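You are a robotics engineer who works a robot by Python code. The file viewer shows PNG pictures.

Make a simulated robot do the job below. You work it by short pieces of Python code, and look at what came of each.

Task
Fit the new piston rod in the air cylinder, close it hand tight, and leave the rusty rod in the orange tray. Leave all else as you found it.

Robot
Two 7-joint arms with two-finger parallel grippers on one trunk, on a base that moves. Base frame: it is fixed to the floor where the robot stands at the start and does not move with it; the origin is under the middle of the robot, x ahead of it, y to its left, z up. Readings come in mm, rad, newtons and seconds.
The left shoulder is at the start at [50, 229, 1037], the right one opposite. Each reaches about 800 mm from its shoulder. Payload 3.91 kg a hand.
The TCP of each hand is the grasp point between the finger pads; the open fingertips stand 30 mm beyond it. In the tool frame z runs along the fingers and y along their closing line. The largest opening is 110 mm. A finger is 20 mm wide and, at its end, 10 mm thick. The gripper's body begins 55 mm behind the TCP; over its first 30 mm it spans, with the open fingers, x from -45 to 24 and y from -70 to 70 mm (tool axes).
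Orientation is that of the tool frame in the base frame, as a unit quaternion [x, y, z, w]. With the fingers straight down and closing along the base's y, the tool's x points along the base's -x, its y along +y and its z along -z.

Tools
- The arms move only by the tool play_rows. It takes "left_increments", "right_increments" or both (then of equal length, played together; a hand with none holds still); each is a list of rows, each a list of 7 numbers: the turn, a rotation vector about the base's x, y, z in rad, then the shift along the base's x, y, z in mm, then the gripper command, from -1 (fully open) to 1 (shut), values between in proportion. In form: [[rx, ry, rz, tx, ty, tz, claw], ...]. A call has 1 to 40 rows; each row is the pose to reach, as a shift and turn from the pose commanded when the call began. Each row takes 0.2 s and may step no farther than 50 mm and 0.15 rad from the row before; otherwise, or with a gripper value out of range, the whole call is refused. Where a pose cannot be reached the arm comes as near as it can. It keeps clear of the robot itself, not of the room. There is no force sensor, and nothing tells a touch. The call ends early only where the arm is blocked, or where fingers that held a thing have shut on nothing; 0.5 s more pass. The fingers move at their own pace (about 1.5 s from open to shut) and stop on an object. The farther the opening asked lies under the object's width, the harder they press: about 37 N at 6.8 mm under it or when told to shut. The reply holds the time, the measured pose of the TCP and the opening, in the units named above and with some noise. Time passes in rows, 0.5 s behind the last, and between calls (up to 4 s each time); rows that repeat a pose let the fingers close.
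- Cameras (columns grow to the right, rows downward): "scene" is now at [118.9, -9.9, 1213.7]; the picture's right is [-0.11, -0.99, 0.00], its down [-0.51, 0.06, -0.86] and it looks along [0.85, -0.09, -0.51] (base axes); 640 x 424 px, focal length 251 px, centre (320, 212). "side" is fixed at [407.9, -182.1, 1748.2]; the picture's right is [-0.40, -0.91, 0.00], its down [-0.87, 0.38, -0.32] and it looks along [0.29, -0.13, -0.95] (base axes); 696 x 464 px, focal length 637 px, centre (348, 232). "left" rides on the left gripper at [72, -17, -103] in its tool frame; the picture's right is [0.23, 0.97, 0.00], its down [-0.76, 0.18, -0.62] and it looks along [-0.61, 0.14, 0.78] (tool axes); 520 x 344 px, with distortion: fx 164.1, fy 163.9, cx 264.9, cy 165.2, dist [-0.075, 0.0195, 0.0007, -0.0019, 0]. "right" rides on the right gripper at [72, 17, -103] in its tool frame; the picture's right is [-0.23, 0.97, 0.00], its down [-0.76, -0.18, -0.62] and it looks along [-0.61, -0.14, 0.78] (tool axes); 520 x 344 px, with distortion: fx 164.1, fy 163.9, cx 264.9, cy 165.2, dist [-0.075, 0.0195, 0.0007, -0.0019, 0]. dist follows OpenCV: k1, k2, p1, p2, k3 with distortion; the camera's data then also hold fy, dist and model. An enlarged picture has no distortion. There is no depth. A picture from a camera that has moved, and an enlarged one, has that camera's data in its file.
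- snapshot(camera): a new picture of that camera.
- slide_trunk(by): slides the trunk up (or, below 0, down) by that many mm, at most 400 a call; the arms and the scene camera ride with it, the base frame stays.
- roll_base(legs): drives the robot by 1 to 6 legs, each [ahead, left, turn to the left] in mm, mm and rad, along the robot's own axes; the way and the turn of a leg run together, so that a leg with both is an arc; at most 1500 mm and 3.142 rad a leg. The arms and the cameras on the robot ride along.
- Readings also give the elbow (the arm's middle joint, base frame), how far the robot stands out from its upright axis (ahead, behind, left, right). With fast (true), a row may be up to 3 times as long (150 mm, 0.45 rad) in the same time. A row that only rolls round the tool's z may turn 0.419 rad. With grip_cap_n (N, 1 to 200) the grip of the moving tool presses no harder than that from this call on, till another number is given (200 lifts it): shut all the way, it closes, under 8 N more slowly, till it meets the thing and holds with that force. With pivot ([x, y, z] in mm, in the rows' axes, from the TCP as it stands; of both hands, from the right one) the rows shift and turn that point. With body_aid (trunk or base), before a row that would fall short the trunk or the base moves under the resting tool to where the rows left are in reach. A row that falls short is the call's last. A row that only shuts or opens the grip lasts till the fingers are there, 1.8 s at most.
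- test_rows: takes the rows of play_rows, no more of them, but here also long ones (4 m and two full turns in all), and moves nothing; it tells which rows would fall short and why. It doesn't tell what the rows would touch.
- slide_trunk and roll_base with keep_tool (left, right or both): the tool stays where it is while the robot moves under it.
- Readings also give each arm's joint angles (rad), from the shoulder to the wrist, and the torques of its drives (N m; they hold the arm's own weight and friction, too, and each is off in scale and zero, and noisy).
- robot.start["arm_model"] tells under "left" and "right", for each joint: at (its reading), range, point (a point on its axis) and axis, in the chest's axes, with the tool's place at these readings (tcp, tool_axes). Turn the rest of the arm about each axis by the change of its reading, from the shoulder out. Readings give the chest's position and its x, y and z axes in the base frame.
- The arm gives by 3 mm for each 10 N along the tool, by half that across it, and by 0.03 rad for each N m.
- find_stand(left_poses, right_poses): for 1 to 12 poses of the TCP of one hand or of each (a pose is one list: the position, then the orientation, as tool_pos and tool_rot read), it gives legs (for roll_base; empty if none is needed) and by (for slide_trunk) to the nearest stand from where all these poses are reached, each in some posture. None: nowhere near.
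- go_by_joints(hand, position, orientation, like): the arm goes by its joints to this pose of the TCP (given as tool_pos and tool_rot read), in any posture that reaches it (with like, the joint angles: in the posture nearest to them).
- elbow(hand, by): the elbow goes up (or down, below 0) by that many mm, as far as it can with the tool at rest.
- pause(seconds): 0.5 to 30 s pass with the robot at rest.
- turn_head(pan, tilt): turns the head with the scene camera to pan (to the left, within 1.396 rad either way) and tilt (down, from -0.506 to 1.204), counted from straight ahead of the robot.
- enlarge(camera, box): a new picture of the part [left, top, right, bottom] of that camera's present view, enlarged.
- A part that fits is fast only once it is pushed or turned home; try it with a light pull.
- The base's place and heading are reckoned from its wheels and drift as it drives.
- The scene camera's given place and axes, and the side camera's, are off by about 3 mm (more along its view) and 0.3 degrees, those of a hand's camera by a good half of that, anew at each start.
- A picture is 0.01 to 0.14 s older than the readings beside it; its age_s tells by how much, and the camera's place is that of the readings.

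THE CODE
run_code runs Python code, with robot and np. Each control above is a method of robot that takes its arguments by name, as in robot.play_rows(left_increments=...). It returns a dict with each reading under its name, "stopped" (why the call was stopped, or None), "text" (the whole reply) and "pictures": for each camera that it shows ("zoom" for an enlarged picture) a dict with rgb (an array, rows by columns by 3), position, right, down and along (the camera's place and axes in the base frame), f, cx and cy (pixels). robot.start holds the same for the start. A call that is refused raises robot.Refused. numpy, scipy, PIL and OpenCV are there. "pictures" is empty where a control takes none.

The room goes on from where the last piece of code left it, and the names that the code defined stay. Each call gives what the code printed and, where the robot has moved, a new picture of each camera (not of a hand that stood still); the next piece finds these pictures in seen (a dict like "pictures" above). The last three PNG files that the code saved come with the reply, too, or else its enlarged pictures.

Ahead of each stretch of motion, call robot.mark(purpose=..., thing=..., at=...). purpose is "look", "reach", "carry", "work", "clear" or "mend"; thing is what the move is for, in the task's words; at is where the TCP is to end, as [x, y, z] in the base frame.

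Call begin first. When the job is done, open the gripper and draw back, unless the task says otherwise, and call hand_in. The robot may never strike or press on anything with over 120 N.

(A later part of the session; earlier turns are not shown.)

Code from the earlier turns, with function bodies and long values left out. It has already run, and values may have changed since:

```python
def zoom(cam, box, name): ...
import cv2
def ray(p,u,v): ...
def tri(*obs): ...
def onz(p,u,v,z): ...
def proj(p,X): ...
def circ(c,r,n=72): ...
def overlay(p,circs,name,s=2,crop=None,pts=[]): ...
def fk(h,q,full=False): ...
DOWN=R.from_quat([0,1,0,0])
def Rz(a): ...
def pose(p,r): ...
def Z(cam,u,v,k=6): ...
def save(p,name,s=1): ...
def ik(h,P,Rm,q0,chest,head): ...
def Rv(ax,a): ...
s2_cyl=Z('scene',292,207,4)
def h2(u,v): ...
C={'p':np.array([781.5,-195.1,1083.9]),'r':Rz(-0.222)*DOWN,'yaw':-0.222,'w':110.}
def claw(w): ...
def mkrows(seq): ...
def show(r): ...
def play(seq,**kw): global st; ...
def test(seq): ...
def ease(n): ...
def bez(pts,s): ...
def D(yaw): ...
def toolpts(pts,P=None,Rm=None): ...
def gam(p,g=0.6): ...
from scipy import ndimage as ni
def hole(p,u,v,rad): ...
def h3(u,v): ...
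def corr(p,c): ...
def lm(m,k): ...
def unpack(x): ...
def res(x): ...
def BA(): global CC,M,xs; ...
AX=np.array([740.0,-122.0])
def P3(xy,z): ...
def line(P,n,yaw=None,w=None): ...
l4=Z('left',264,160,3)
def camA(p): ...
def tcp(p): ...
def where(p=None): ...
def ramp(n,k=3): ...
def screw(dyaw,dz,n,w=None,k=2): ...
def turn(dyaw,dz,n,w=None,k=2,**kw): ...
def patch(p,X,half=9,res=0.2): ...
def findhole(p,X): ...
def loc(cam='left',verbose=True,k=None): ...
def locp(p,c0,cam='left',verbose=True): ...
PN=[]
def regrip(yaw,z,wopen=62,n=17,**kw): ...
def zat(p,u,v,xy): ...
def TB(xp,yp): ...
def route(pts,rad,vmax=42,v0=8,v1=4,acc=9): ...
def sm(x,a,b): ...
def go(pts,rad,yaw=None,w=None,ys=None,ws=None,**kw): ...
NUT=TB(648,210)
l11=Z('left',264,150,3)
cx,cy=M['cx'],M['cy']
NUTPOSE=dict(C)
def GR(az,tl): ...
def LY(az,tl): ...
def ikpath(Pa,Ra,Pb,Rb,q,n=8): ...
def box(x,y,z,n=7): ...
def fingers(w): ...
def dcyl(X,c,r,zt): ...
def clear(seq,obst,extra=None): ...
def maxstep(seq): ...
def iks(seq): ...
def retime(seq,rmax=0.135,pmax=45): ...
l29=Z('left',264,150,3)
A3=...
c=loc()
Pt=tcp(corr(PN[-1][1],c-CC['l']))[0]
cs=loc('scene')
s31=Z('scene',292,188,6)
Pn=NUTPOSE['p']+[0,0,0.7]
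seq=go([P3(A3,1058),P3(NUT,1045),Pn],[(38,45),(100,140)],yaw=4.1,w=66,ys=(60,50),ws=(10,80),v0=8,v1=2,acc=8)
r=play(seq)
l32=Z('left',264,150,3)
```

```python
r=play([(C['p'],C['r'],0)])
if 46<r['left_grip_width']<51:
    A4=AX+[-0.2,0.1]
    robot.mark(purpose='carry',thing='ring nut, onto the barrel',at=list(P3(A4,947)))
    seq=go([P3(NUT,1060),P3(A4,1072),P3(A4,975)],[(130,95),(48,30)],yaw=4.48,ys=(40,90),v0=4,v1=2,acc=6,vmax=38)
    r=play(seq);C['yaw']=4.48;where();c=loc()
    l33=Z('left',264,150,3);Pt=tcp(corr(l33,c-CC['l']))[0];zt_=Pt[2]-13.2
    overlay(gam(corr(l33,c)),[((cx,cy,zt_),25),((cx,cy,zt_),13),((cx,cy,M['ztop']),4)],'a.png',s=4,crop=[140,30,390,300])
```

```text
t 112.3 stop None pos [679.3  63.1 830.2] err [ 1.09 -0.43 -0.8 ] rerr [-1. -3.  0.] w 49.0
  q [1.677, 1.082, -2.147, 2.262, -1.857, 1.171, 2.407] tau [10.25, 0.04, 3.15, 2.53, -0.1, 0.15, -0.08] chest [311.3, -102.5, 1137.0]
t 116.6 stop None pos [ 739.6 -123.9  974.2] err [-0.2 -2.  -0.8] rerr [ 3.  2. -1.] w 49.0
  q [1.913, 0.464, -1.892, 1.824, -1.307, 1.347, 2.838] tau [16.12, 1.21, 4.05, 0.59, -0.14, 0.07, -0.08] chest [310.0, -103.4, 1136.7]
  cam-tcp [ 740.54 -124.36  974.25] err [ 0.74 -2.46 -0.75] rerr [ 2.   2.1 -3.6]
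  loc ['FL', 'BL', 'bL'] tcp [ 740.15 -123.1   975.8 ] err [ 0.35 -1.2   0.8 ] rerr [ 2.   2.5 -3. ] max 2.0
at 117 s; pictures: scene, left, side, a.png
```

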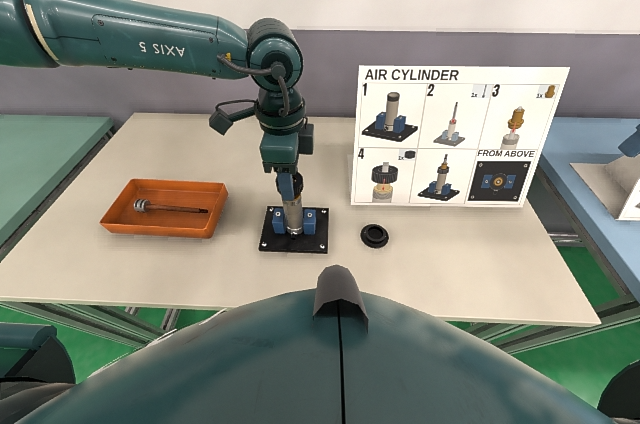

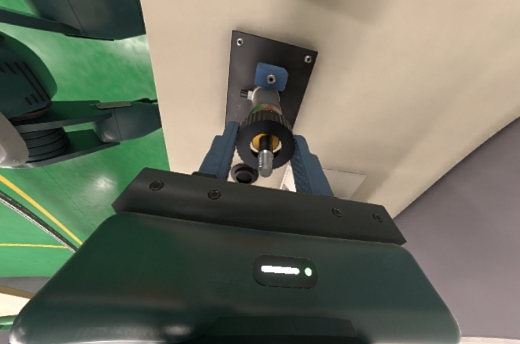

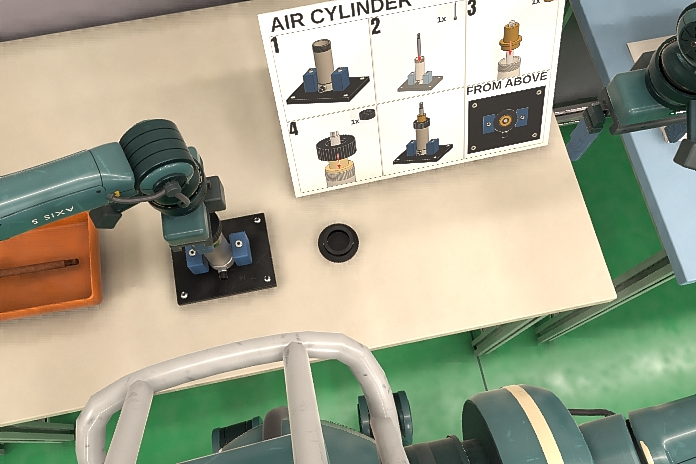

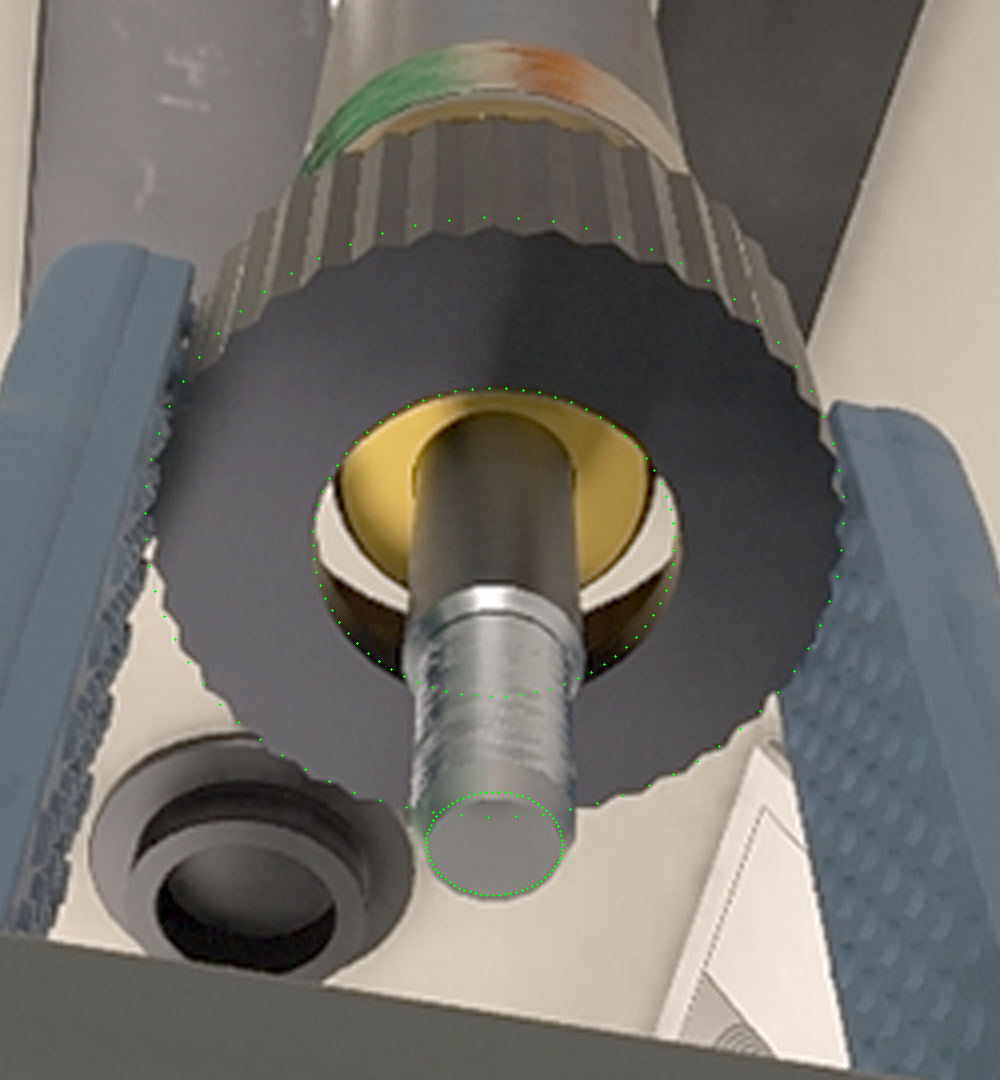

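```python
A4=A4+[0.05,0.6]
r=play(go([P3(A4,946)],[],v0=2.5,v1=1,acc=1.2,vmax=4));where();c=loc()
l34=Z('left',264,160,3);save(gam(l34),'a.png',2)
s34=Z('scene',292,195,6);save(gam(s34),'b.png',1)
```

```text
t 118.8 stop None pos [ 740.  -122.2  949.1] err [ 0.15 -0.9   3.1 ] rerr [ 2.  1. -3.] w 49.0
  q [1.868, 0.459, -1.922, 1.829, -1.36, 1.302, 2.85] tau [13.77, 2.35, 2.84, 0.8, -0.26, 0.42, -0.11] chest [309.6, -103.5, 1136.8]
  cam-tcp [ 740.74 -122.91  949.83] err [ 0.89 -1.61  3.83] rerr [-0.4 -0.3 -2.9]
  loc ['FL', 'BL', 'bL'] tcp [ 739.99 -122.38  949.35] err [ 0.14 -1.08  3.35] rerr [-0.1  0.7 -3. ] max 0.7
at 119 s; pictures: scene, left, side, a.png, b.png
```

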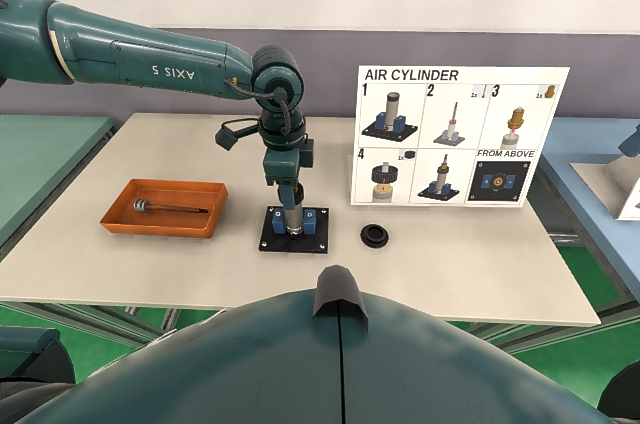

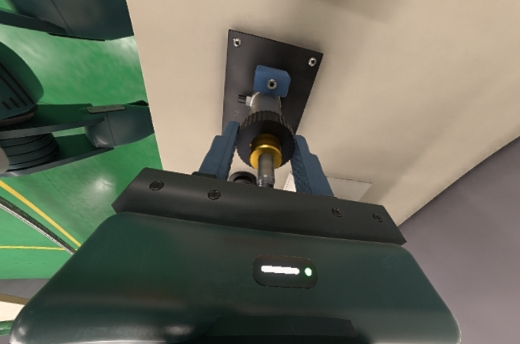

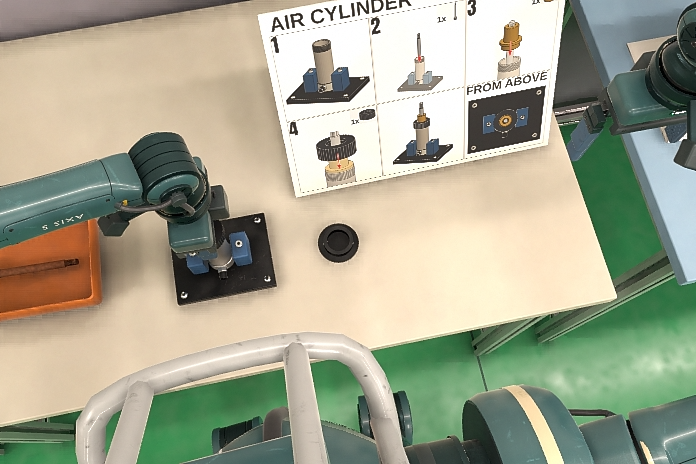

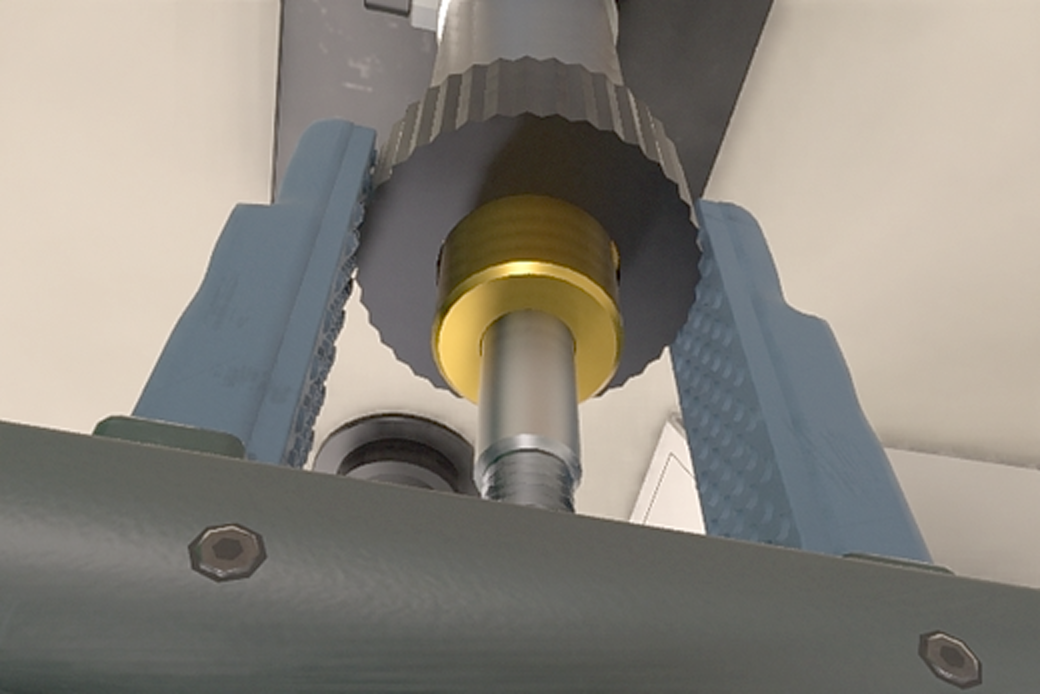

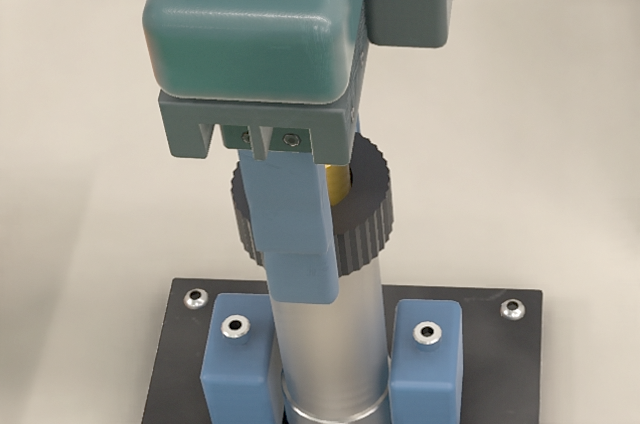

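```python
def tz():
    c=loc();return tcp(corr(PN[-1][1],c-CC['l']))[0][2]
za=tz()
robot.mark(purpose='work',thing='screw the ring nut on',at=list(P3(A4,945.4)))
r=turn(-5.76,-0.6,26,k=4);zb=tz();print('sank',za-zb);tin=5.76
l35=Z('left',264,160,3);save(gam(l35),'a.png',2)
```

```text
loc ['FL', 'BL', 'bL'] tcp [ 740.   -122.38  949.37] err [ 0.15 -1.08  3.37] rerr [-0.1  0.7 -3. ] max 0.7
t 124.4 stop None pos [ 740.7 -122.   947.8] err [ 0.85 -0.7   2.4 ] rerr [-2.  1.  0.] w 49.0
  q [1.677, 0.503, -1.7, 1.829, -1.497, 1.47, -2.882] tau [13.52, 2.47, 3.2, 1.11, -0.27, 0.54, -0.16] chest [309.7, -103.0, 1137.3]
  cam-tcp [ 741.32 -122.7   947.74] err [ 1.47 -1.4   2.34] rerr [-2.5  0.5 -1.4]
  loc ['FR', 'FL', 'BL', 'bL'] tcp [ 740.22 -122.38  947.78] err [ 0.37 -1.08  2.38] rerr [-2.4  1.3  0.9] max 1.1
sank 1.5889902943628158
at 124 s; pictures: scene, left, side, a.png
```

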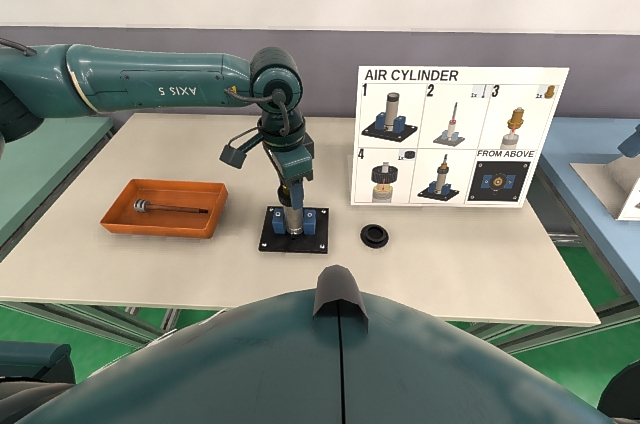

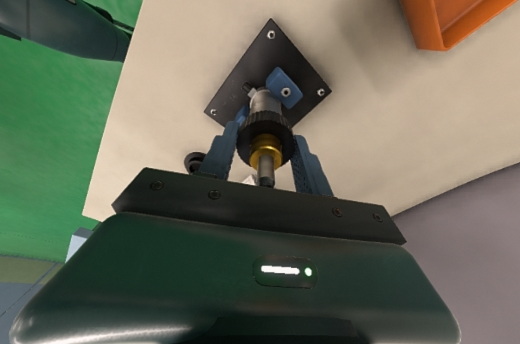

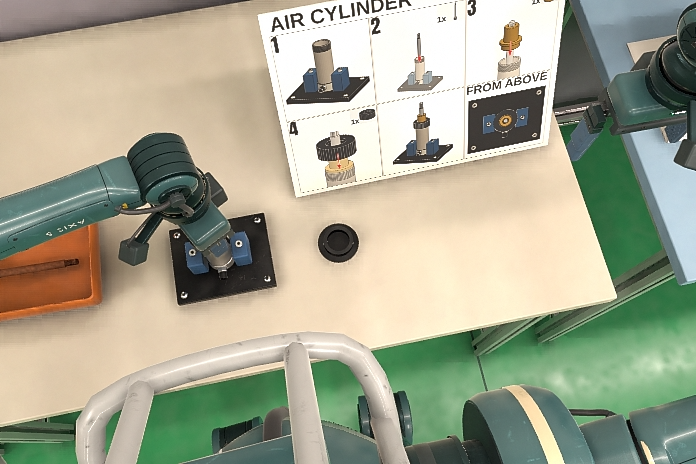

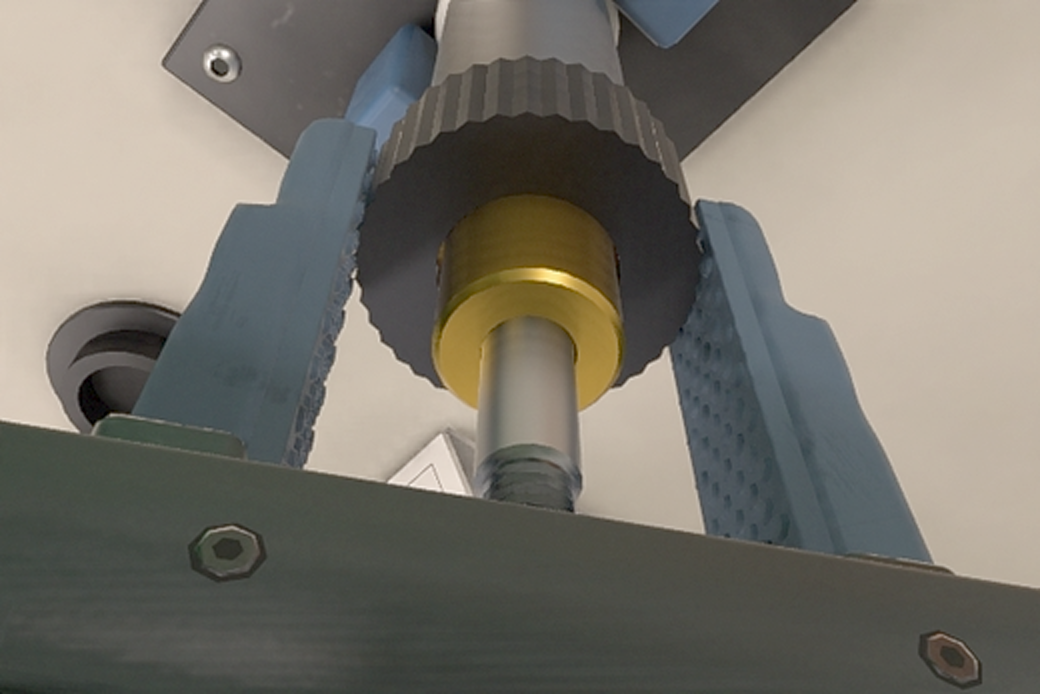

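```python
AX=np.array([739.9,-121.8])
robot.mark(purpose='reach',thing='ring nut, new grip for the next turn',at=list(P3(AX,946.4)))
r=regrip(4.48,946.4);za=tz()
if not r['stopped']:
    robot.mark(purpose='work',thing='screw the ring nut on',at=list(P3(AX,944.8)))
    r=turn(-5.76,-1.6,21);zb=tz();print('sank',za-zb);tin+=5.76
l36=Z('left',264,160,3)
save(np.hstack([gam(l4)['rgb'][10:240,160:370],gam(l36)['rgb'][10:240,160:370]]),'a.png',3)
```

```text
t 129.7 stop None pos [ 739.  -121.6  946.3] err [-0.9  0.2 -0.1] rerr [-2. -4. -1.] w 49.2
  q [1.869, 0.459, -1.927, 1.833, -1.367, 1.297, 2.859] tau [15.85, 1.37, 4.0, 0.59, -0.07, 0.09, -0.11] chest [310.2, -103.3, 1137.0]
  cam-tcp [ 740.14 -122.88  946.68] err [ 0.24 -1.08  0.28] rerr [-1.  -5.2 -0.2]
  loc ['FL', 'BL', 'bL'] tcp [ 739.93 -122.26  946.97] err [ 0.03 -0.46  0.57] rerr [-0.2 -4.6 -0. ] max 0.6
t 134.3 stop None pos [ 739.9 -122.8  944.6] err [ 0.  -1.  -0.2] rerr [ 3. -2.  3.] w 49.2
  q [1.672, 0.499, -1.702, 1.831, -1.508, 1.471, -2.873] tau [16.27, 1.01, 4.25, 1.02, -0.27, 0.31, -0.12] chest [309.3, -102.9, 1137.9]
  cam-tcp [ 740.84 -121.73  945.65] err [0.94 0.07 0.85] rerr [ 2.6 -3.2  2.3]
  loc ['FR', 'BL', 'bL'] tcp [ 740.14 -122.2   945.57] err [ 0.24 -0.4   0.77] rerr [ 2.3 -2.9  6.1] max 1.7
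sank 1.400567714218937
at 134 s; pictures: scene, side, a.png
```

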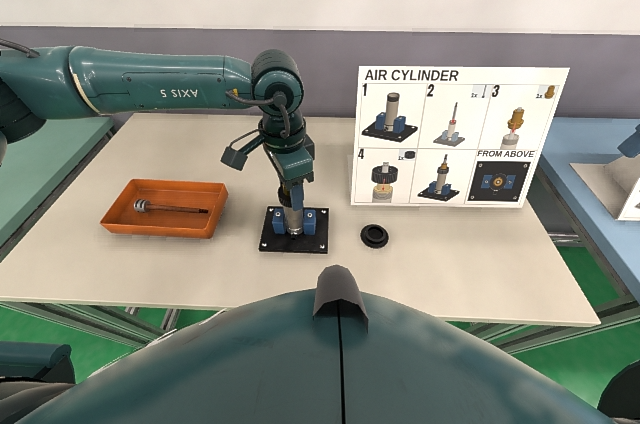

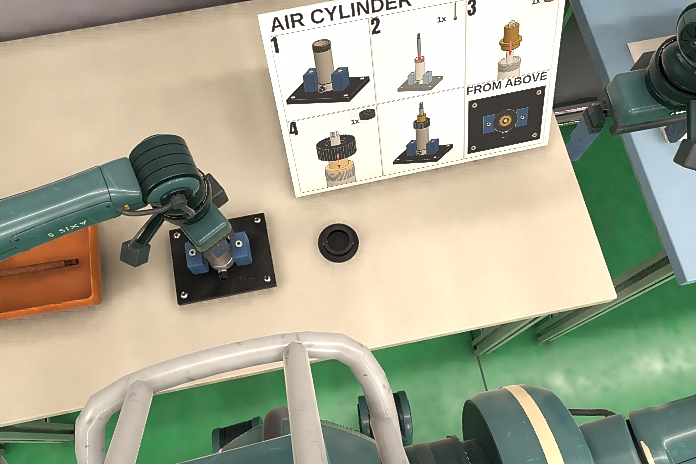

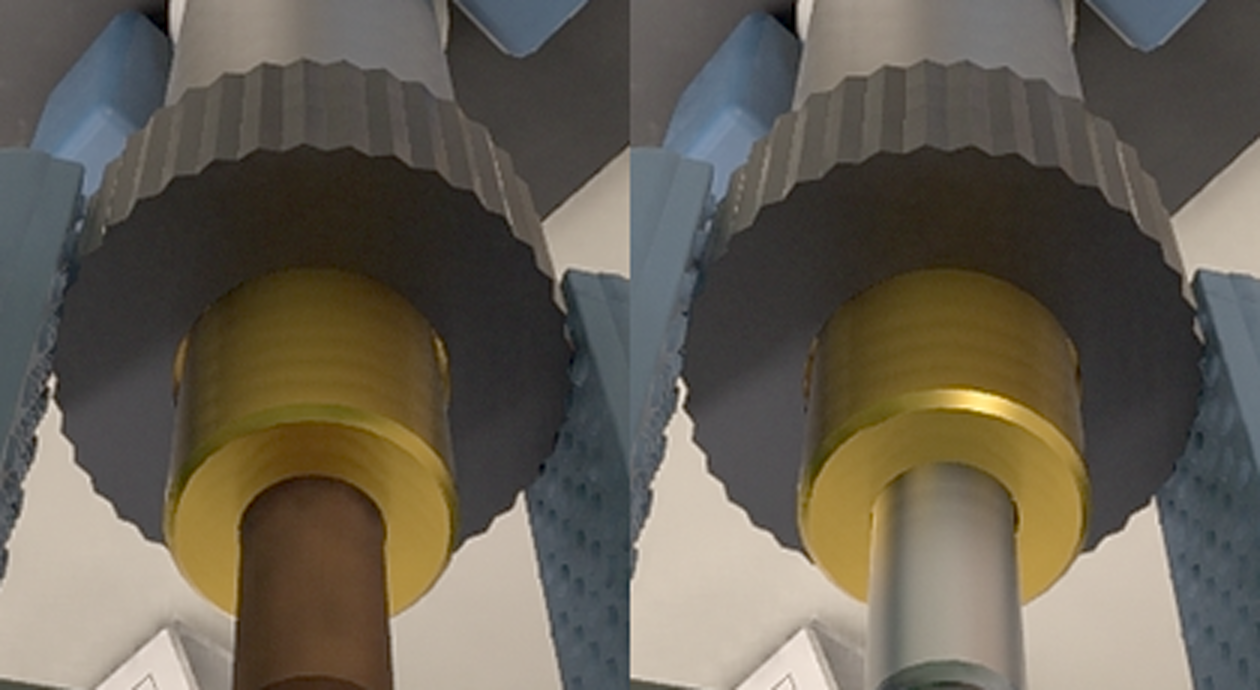

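```python
robot.mark(purpose='reach',thing='ring nut, new grip for the next turn',at=list(P3(AX,945.1)))
r=regrip(4.48,945.1);za=tz();l37=Z('left',264,160,3)
if not r['stopped']:
    robot.mark(purpose='work',thing='screw the ring nut on',at=list(P3(AX,943.6)))
    r=turn(-5.76,-1.5,23,k=3);zb=tz();print('sank',za-zb);tin+=5.76
l38=Z('left',264,160,3)
save(np.hstack([gam(p)['rgb'][10:240,160:370] for p in (l4,l37,l38)]),'a.png',2.4)
```

```text
t 139.4 stop None pos [ 740.1 -121.6  944.7] err [ 0.2  0.2 -0.4] rerr [ 2. -6.  1.] w 49.1
  q [1.852, 0.464, -1.913, 1.834, -1.379, 1.306, 2.864] tau [16.1, 1.62, 3.99, 0.74, -0.12, 0.08, -0.1] chest [309.3, -102.9, 1137.6]
  cam-tcp [ 740.77 -122.21  944.93] err [ 0.87 -0.41 -0.17] rerr [-0.4 -4.1  1.7]
  loc ['FL', 'BL', 'bL'] tcp [ 740.21 -121.54  945.82] err [0.31 0.26 0.72] rerr [-0.1 -3.   2.6] max 1.1
t 144.3 stop None pos [ 740.4 -121.9  943. ] err [ 0.5 -0.1 -0.6] rerr [ 5. -4.  0.] w 49.1
  q [1.682, 0.499, -1.714, 1.831, -1.501, 1.463, -2.876] tau [16.59, 0.45, 4.32, 1.5, -0.02, -0.56, -0.12] chest [309.4, -103.2, 1137.3]
  cam-tcp [ 740.98 -121.77  943.86] err [1.08 0.03 0.26] rerr [ 4.2 -3.5  2.4]
  loc ['FR', 'FL', 'BL', 'bL'] tcp [ 739.79 -121.6   944.47] err [-0.11  0.2   0.87] rerr [ 3.8 -2.9  2.3] max 1.4
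sank 1.3538421280715056
at 144 s; pictures: scene, side, a.png
```

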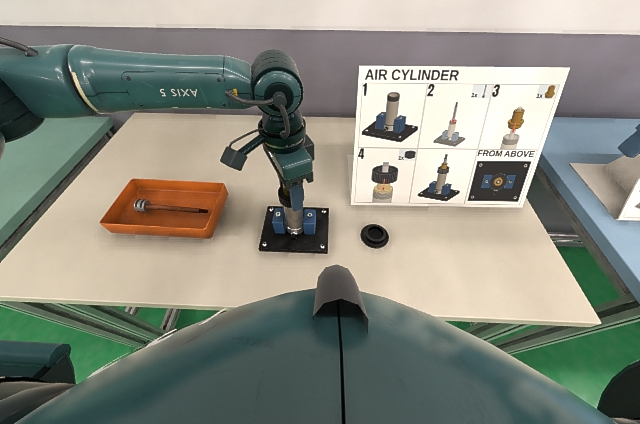

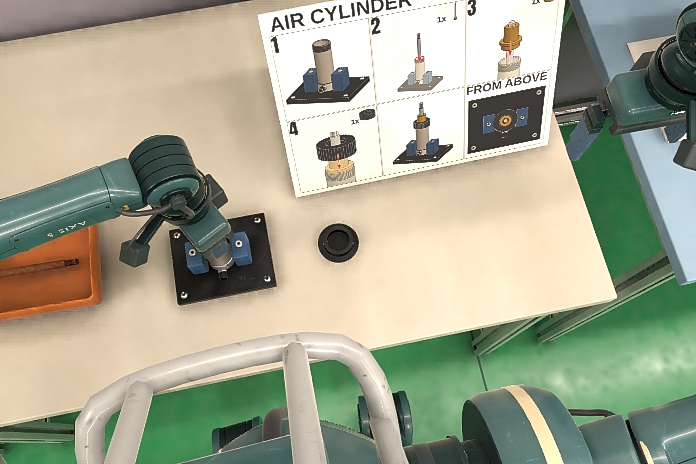

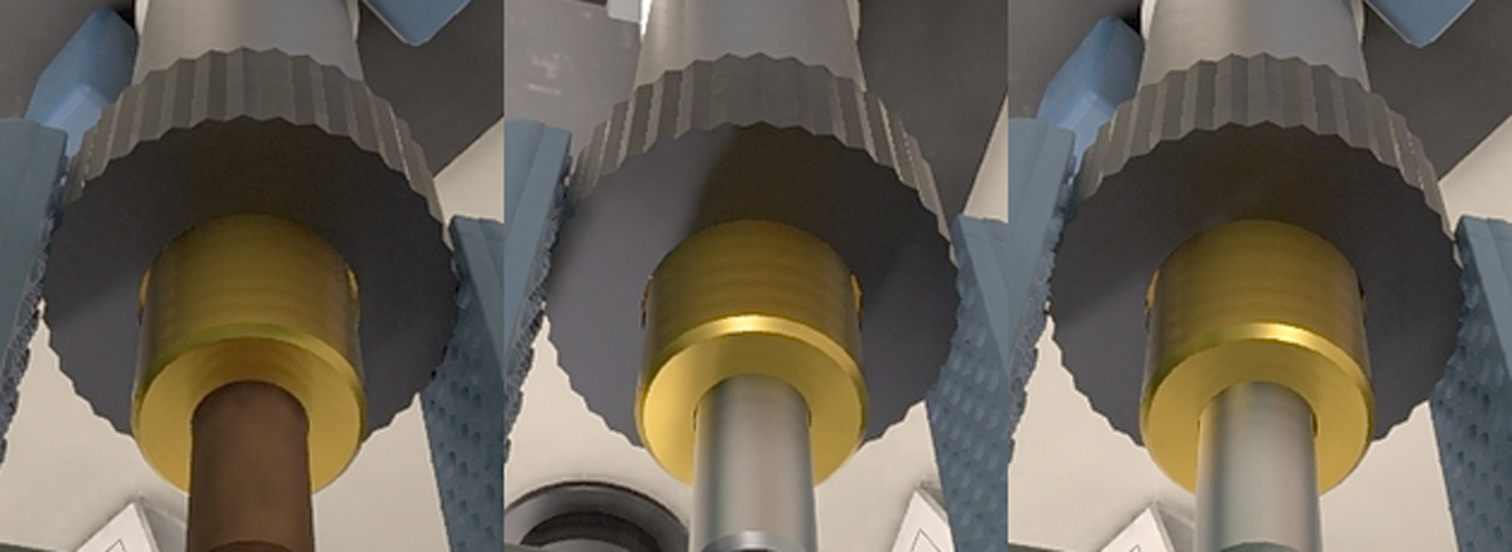

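```python
AX=np.array([739.9,-122.0])
robot.mark(purpose='reach',thing='ring nut, new grip for the last turn',at=list(P3(AX,943.9)))
r=regrip(2.0,943.9,n=11);za=tz();ims=[Z('left',264,160,3)]
robot.mark(purpose='work',thing='tighten the ring nut hand tight',at=list(P3(AX,943.4)))
last=0
for d,n in [(1.45,11),(0.22,3),(0.22,3),(0.22,3),(0.22,3)]:
    r=turn(-d,-d*0.24,n,k=2 if n>4 else 0);last+=d;ims.append(Z('left',264,160,3))
    print('turned',last,'tau7',r['left_joint torques'][6])
    if r['stopped'] or abs(r['left_joint torques'][6]+0.1)>0.2:break
tz()
save(np.hstack([gam(p)['rgb'][10:240,160:370] for p in (l4,ims[0],ims[-1])]),'a.png',2.4)
```

```text
t 148.3 stop None pos [ 740.5 -123.1  943.1] err [ 0.6 -1.1 -0.8] rerr [ 3. -2.  1.] w 49.1
  q [1.763, 0.485, -1.81, 1.829, -1.443, 1.386, 0.394] tau [16.21, 1.34, 3.97, 1.03, -0.24, 0.03, -0.03] chest [309.5, -103.4, 1137.5]
  cam-tcp [ 740.18 -123.69  944.16] err [ 0.28 -1.69  0.26] rerr [ 1.1 -0.2  1.2]
  loc ['FR', 'BR', 'BL', 'bR'] tcp [ 740.4  -122.84  944.33] err [ 0.5  -0.84  0.43] rerr [2.2 1.5 0.9] max 1.2
t 150.9 stop None pos [ 739.3 -121.3  944.4] err [-0.6   0.7   0.85] rerr [ 1. -2. -3.] w 49.1
  q [1.717, 0.496, -1.756, 1.833, -1.477, 1.428, -1.052] tau [16.08, 2.34, 4.48, 0.25, -0.52, -0.16, -0.17] chest [309.3, -103.4, 1136.9]
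  cam-tcp [ 738.79 -122.28  944.81] err [-1.11 -0.28  1.26] rerr [-0.3 -0.4 -4.3]
turned 1.45 tau7 -0.17
t 151.8 stop None pos [ 739.3 -121.1  944.4] err [-0.6  0.9  0.9] rerr [-2. -0.  4.] w 49.1
  q [1.709, 0.497, -1.745, 1.833, -1.482, 1.435, -1.267] tau [16.24, 2.4, 4.44, 0.74, -0.82, -0.17, -0.31] chest [309.2, -103.4, 1136.9]
  cam-tcp [ 738.89 -120.8   943.58] err [-1.01  1.2   0.08] rerr [ 1.2 -0.5  3.7]
turned 1.67 tau7 -0.31
  loc ['FR', 'BR', 'FL', 'bR'] tcp [ 739.01 -122.04  943.72] err [-0.89 -0.04  0.22] rerr [-0.8 -2.1  7.1] max 2.1
at 152 s; pictures: scene, left, side, a.png
```

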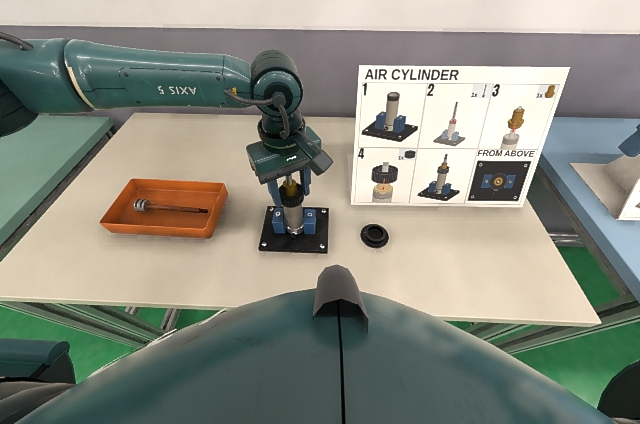

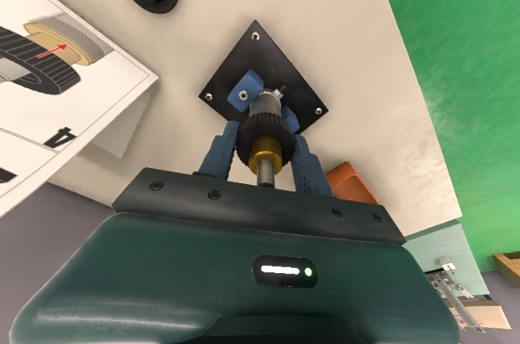

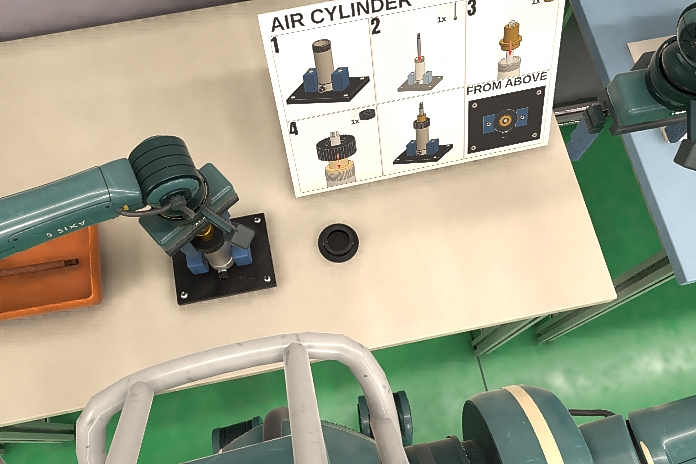

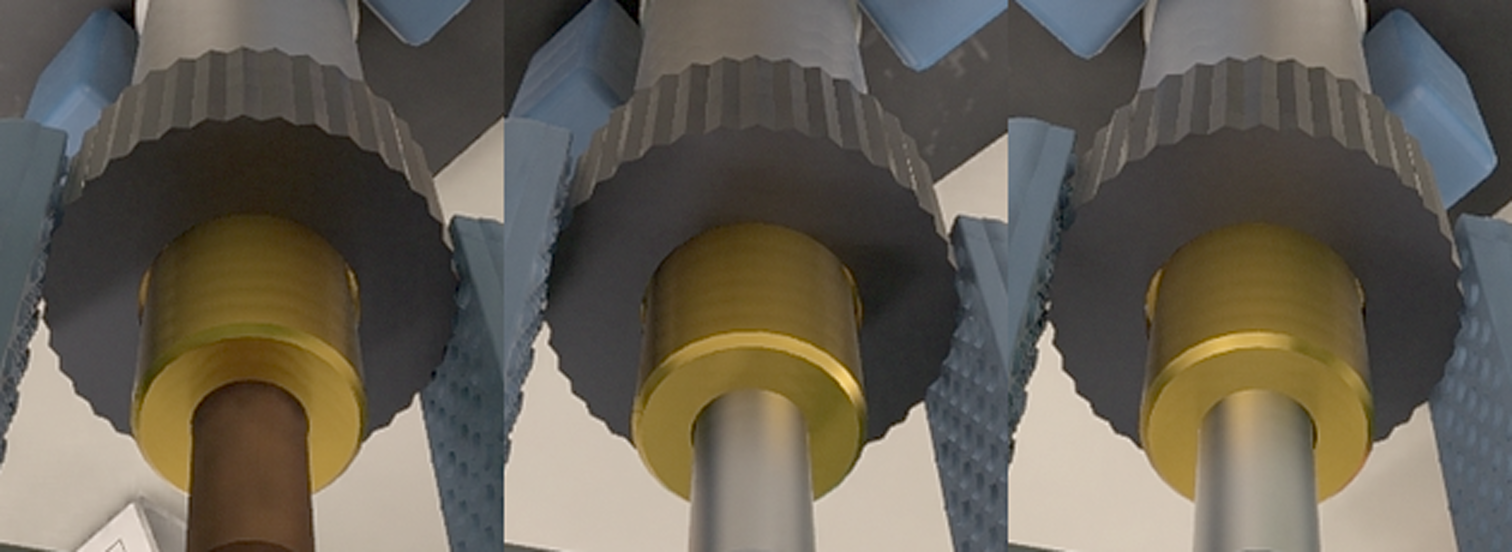

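```python
def phase(p):
    # angle of the nut's teeth in the hand, from the near rim
    q=corr(p,CC['l']);P,Rm=tcp(p)
    th=np.linspace(-0.628,0.628,400)
    X=P+Rm.apply(np.stack([-0.5+24.6*np.cos(th-0.234),24.6*np.sin(th-0.234),np.full(400,22.)],1))
    uv=proj(q,X).astype(np.float32);g=cv2.remap(p['rgb'].astype(np.float32).mean(2),uv[None,:,0],uv[None,:,1],cv2.INTER_LINEAR)[0]
    g=(g-ni.uniform_filter1d(g,50))*np.hanning(400);return float(np.angle((g*np.exp(-40j*th)).sum())/40)
print([round(phase(p),3) for p in ims])
for i in range(4):
    r=turn(-0.12,-0.02,2,k=0);last+=0.12;ims.append(Z('left',264,160,3))
    tq=r['left_joint torques'][6]+0.1;ph=phase(ims[-1])-phase(ims[0])
    print('turned',round(last,2),'tau7',tq,'slip',round(ph,3))
    if r['stopped'] or abs(tq)>0.9 or abs(ph)>0.025:break
tz()
save(np.hstack([gam(p)['rgb'][10:240,160:370] for p in (ims[0],ims[-2],ims[-1])]),'a.png',2.4)
```

```text
[0.01, -0.078, -0.063]
t 152.6 stop None pos [ 739.3 -121.1  944.4] err [-0.6   0.9   0.92] rerr [-2. -0. 10.] w 49.1
  q [1.703, 0.499, -1.74, 1.833, -1.484, 1.438, -1.381] tau [16.45, 1.74, 4.51, 0.36, -0.68, 0.11, -0.46] chest [309.2, -103.4, 1136.9]
  cam-tcp [ 740.3  -121.85  944.43] err [0.4  0.15 0.96] rerr [ 0.7  1.3 10.6]
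turned 1.79 tau7 -0.36 slip -0.075
  loc ['BR', 'FL', 'bR'] tcp [ 739.05 -121.91  943.95] err [-0.85  0.09  0.48] rerr [-1.7  0.4 15.6] max 2.7
at 153 s; pictures: scene, left, side, a.png
```

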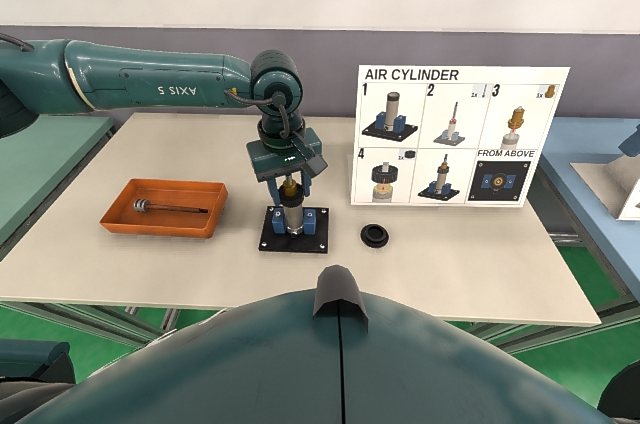

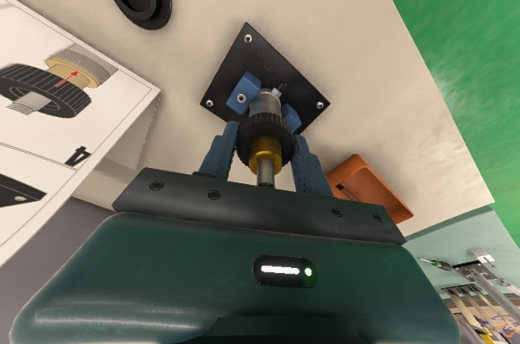

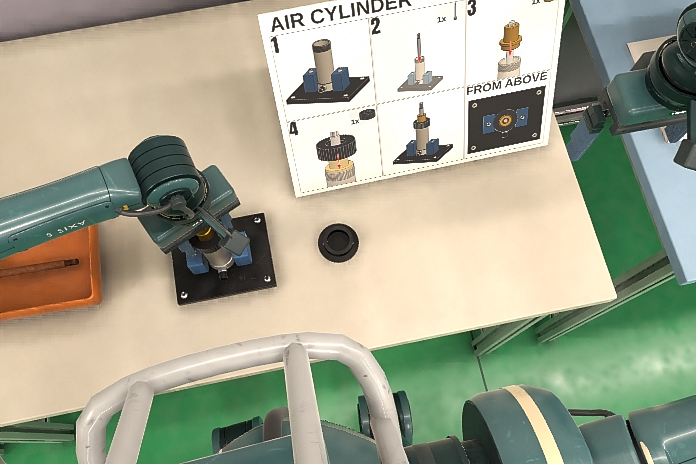

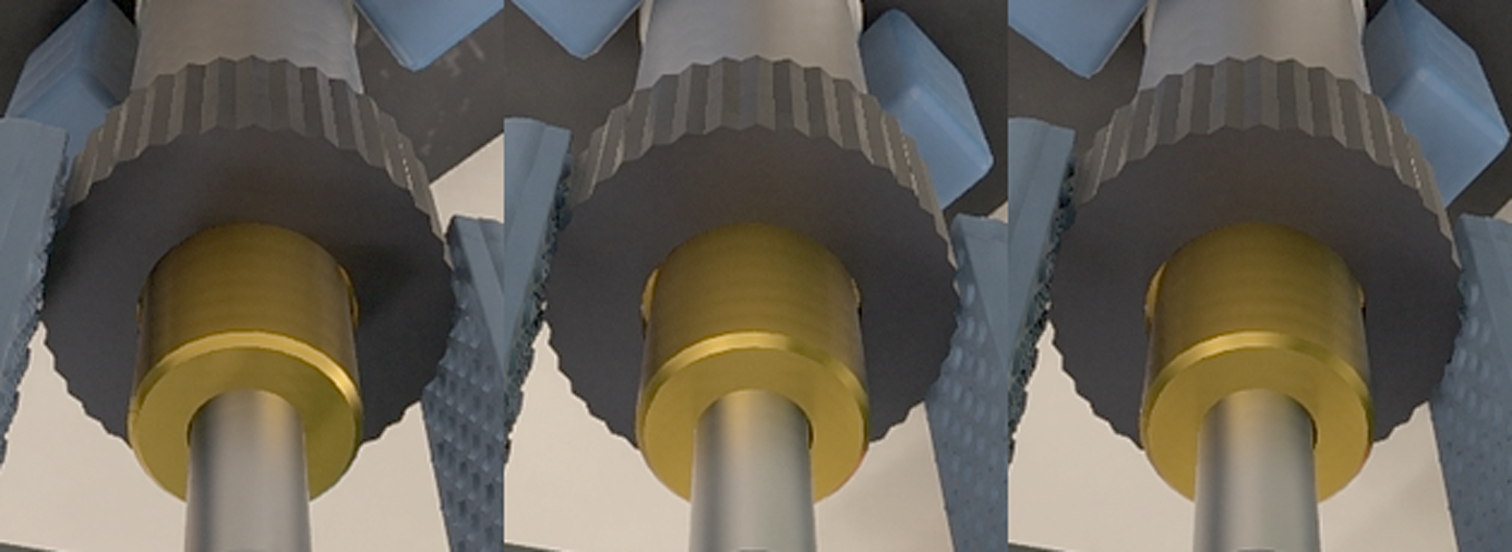

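```python
for i in range(4):
    r=turn(-0.10,-0.02,2,k=0);last+=0.10;ims.append(Z('left',264,160,3))
    tq=r['left_joint torques'][6]+0.1;ph=(phase(ims[-1])-phase(ims[-2])+0.0785)%0.157-0.0785
    print('turned',round(last,2),'tau7',tq,'slip step',round(ph,3))
    if r['stopped'] or abs(tq)>0.85 or abs(ph)>0.03:break
tz()
save(np.hstack([gam(p)['rgb'][10:240,160:370] for p in (ims[-3],ims[-2],ims[-1])]),'a.png',2.4)
```

```text
t 153.2 stop None pos [ 740.8 -121.5  943.1] err [ 0.9   0.5  -0.36] rerr [-2.  4. 20.] w 49.2
  q [1.7, 0.499, -1.735, 1.829, -1.482, 1.442, -1.473] tau [16.17, 1.1, 4.53, 0.85, -0.53, -0.05, -0.55] chest [309.4, -103.3, 1136.9]
  cam-tcp [ 739.26 -122.22  943.24] err [-0.64 -0.22 -0.22] rerr [ 0.9  4.  21.1]
turned 1.89 tau7 -0.45000000000000007 slip step -0.01
t 153.8 stop None pos [ 740.5 -121.7  943.1] err [ 0.6   0.3  -0.34] rerr [ 0. -4. 16.] w 49.2
  q [1.696, 0.497, -1.731, 1.833, -1.492, 1.447, -1.571] tau [16.89, 0.28, 4.57, 1.52, -0.34, -0.7, -0.52] chest [309.4, -103.1, 1136.9]
  cam-tcp [ 740.08 -122.63  943.67] err [ 0.18 -0.63  0.23] rerr [ 1.3 -4.8 15.4]
turned 1.99 tau7 -0.42000000000000004 slip step -0.035
  loc ['BR', 'FL', 'bR'] tcp [ 739.46 -121.88  943.86] err [-0.44  0.12  0.42] rerr [ 0.6 -4.7 20.1] max 2.0
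at 154 s; pictures: scene, left, side, a.png
```

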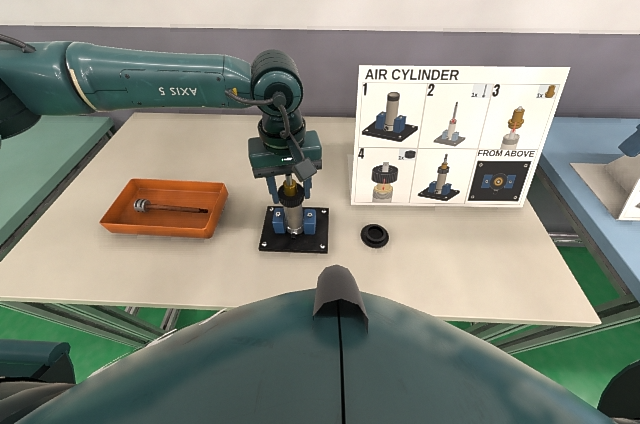

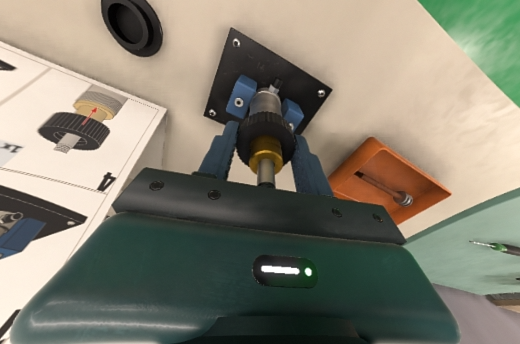

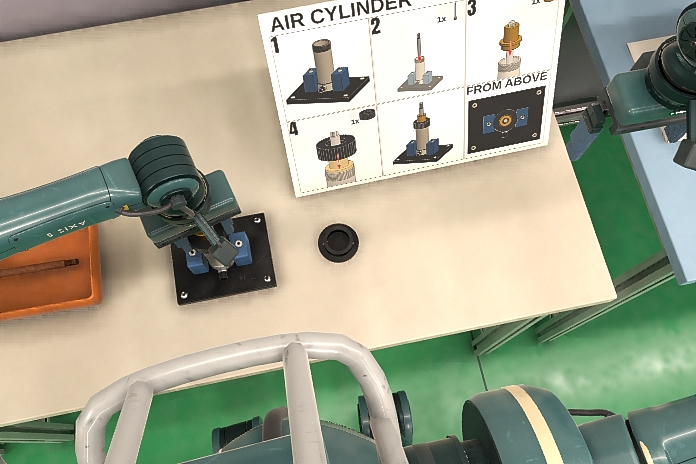

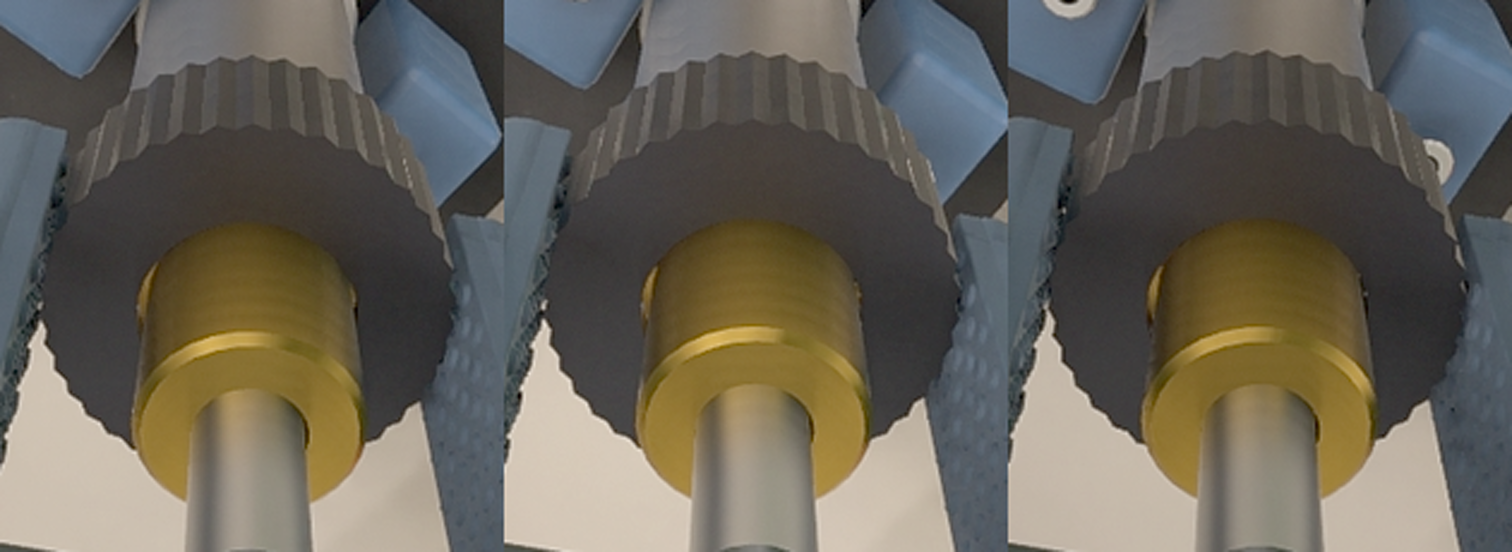

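```python
def unwrap_img(p,ctr,z,r0=22,r1=28):
    q=corr(p,CC['l']);P,Rm=tcp(p)
    th=np.linspace(-np.pi,np.pi,1440,endpoint=False);rr=np.linspace(r0,r1,40)
    TH,RR=np.meshgrid(th,rr)
    X=P+Rm.apply(np.stack([ctr[0]+RR.ravel()*np.cos(TH.ravel()-0.234),ctr[1]+RR.ravel()*np.sin(TH.ravel()-0.234),np.full(TH.size,z)],1))
    uv=proj(q,X).astype(np.float32)
    return cv2.remap(gam(p)['rgb'].astype(np.float32).mean(2),uv[:,0].reshape(TH.shape),uv[:,1].reshape(TH.shape),cv2.INTER_CUBIC),th,rr
def edgephase(p,z,a,b):
    g,th,rr=unwrap_img(p,(-0.8,0),z);m=(th>a)&(th<b)
    d=np.maximum(np.diff(g[:,m],axis=0),0)**2;e=(d*rr[1:,None]).sum(0)/d.sum(0)
    e=(e-np.polyval(np.polyfit(th[m],e,2),th[m]))*np.hanning(m.sum())
    return -np.angle((e*np.exp(-40j*th[m])).sum())/40
prev=None
for p in ims:
    ph=np.array([edgephase(p,31.8,-0.55,0.55),edgephase(p,12.8,1.95,2.35),edgephase(p,12.8,-2.35,-1.85)])
    yw=(tcp(p)[1]*DOWN.inv()).as_rotvec()[2]
    if prev is not None:print('hand turned %.3f'%(yw-prev[1]),'teeth shift in hand (mod 0.157)',np.round(((ph-prev[0]+0.125)%0.157-0.125)*1000))
    prev=(ph,yw)
c=loc();l40=Z('left',264,160,3)
overlay(gam(corr(l40,c)),[((cx,cy,M['znut']),25),((cx,cy,M['zbush']),11.5)],'a.png',s=4,crop=[150,10,380,240])
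```

```text
hand turned -1.456 teeth shift in hand (mod 0.157) [-0. -0. -0.]
hand turned -0.212 teeth shift in hand (mod 0.157) [ 1. -6.  1.]
hand turned -0.113 teeth shift in hand (mod 0.157) [ 0. -4. -0.]
hand turned -0.089 teeth shift in hand (mod 0.157) [-18. -25.  -4.]
hand turned -0.106 teeth shift in hand (mod 0.157) [-105.   29. -109.]
  loc ['BR', 'FL', 'bR'] tcp [ 739.46 -121.87  943.86] err [-0.44  0.13  0.42] rerr [ 0.6 -4.8 20. ] max 2.0
at 154 s; pictures: a.png
```

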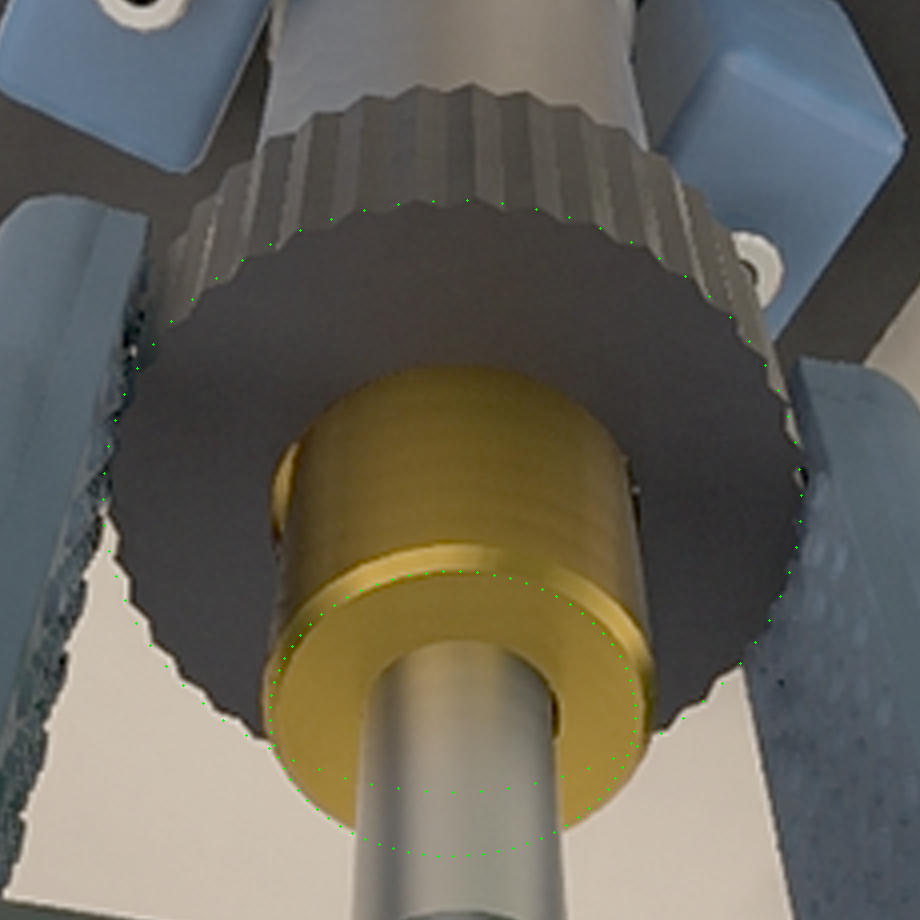

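```python
za=tz()
robot.mark(purpose='work',thing='try the ring nut with a light pull',at=list(P3(AX,946.4)))
r=play(line(P3(AX,946.4),2));zb=tz();print('rose',zb-za)
if zb-za<0.6:
    END=TB(660,150)
    robot.mark(purpose='clear',thing='air cylinder',at=list(P3(END,1075)))
    r=play([(C['p'],C['r'],70)]+[(a[0],a[1],70+40*sm(i,0,7)) for i,a in enumerate(go([P3(AX,1068),P3(END,1075)],[(40,60)],v0=7,v1=5,acc=8,vmax=36))])
cs=loc('scene');s41=Z('scene',292,188,6)
save(np.hstack([s2_cyl['rgb'][20:420,170:490],Z('scene',292,207,4)['rgb'][20:420,170:490]]),'a.png',2)
save(Z('scene',165,207,3.6),'b.png',1)
overlay(gam(corr(s41,cs),.8),[((cx,cy,M['ztop']),4),((cx,cy,M['zbush']),11.5),((cx,cy,M['znut']),25)],'c.png',s=3,crop=[200,50,420,360])
```

```text
loc ['BR', 'FL', 'bR'] tcp [ 739.46 -121.87  943.86] err [-0.44  0.13  0.42] rerr [ 0.6 -4.8 20.1] max 2.0
t 154.4 stop None pos [ 740.5 -121.7  943.1] err [ 0.6  0.3 -3.3] rerr [-2. -2. 12.] w 48.9
  q [1.698, 0.499, -1.731, 1.836, -1.492, 1.447, -1.573] tau [19.86, -0.25, 6.14, 1.01, -0.1, -0.16, -0.4] chest [309.9, -103.4, 1136.8]
  loc ['BR', 'FL', 'bR'] tcp [ 739.47 -121.82  943.84] err [-0.43  0.18 -2.56] rerr [ 0.6 -4.4 14.8] max 0.9
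rose -0.023794800733867305
t 157.9 stop None pos [ 677.3    2.5 1073.5] err [ 0.47  0.15 -1.5 ] rerr [-4. -2.  2.] w 109.9
  q [1.965, 0.927, -1.541, 2.194, -1.176, 1.703, -1.611] tau [11.46, -0.11, 3.47, 0.14, -0.05, 0.18, -0.14] chest [309.6, -103.6, 1137.3]
  loc scene ['BR', 'BL', 'bR', 'bL'] [ 0.24  0.94 -0.35  1.75 -0.08 -0.24] 0.9
at 158 s; pictures: scene, left, side, a.png, b.png, c.png
```

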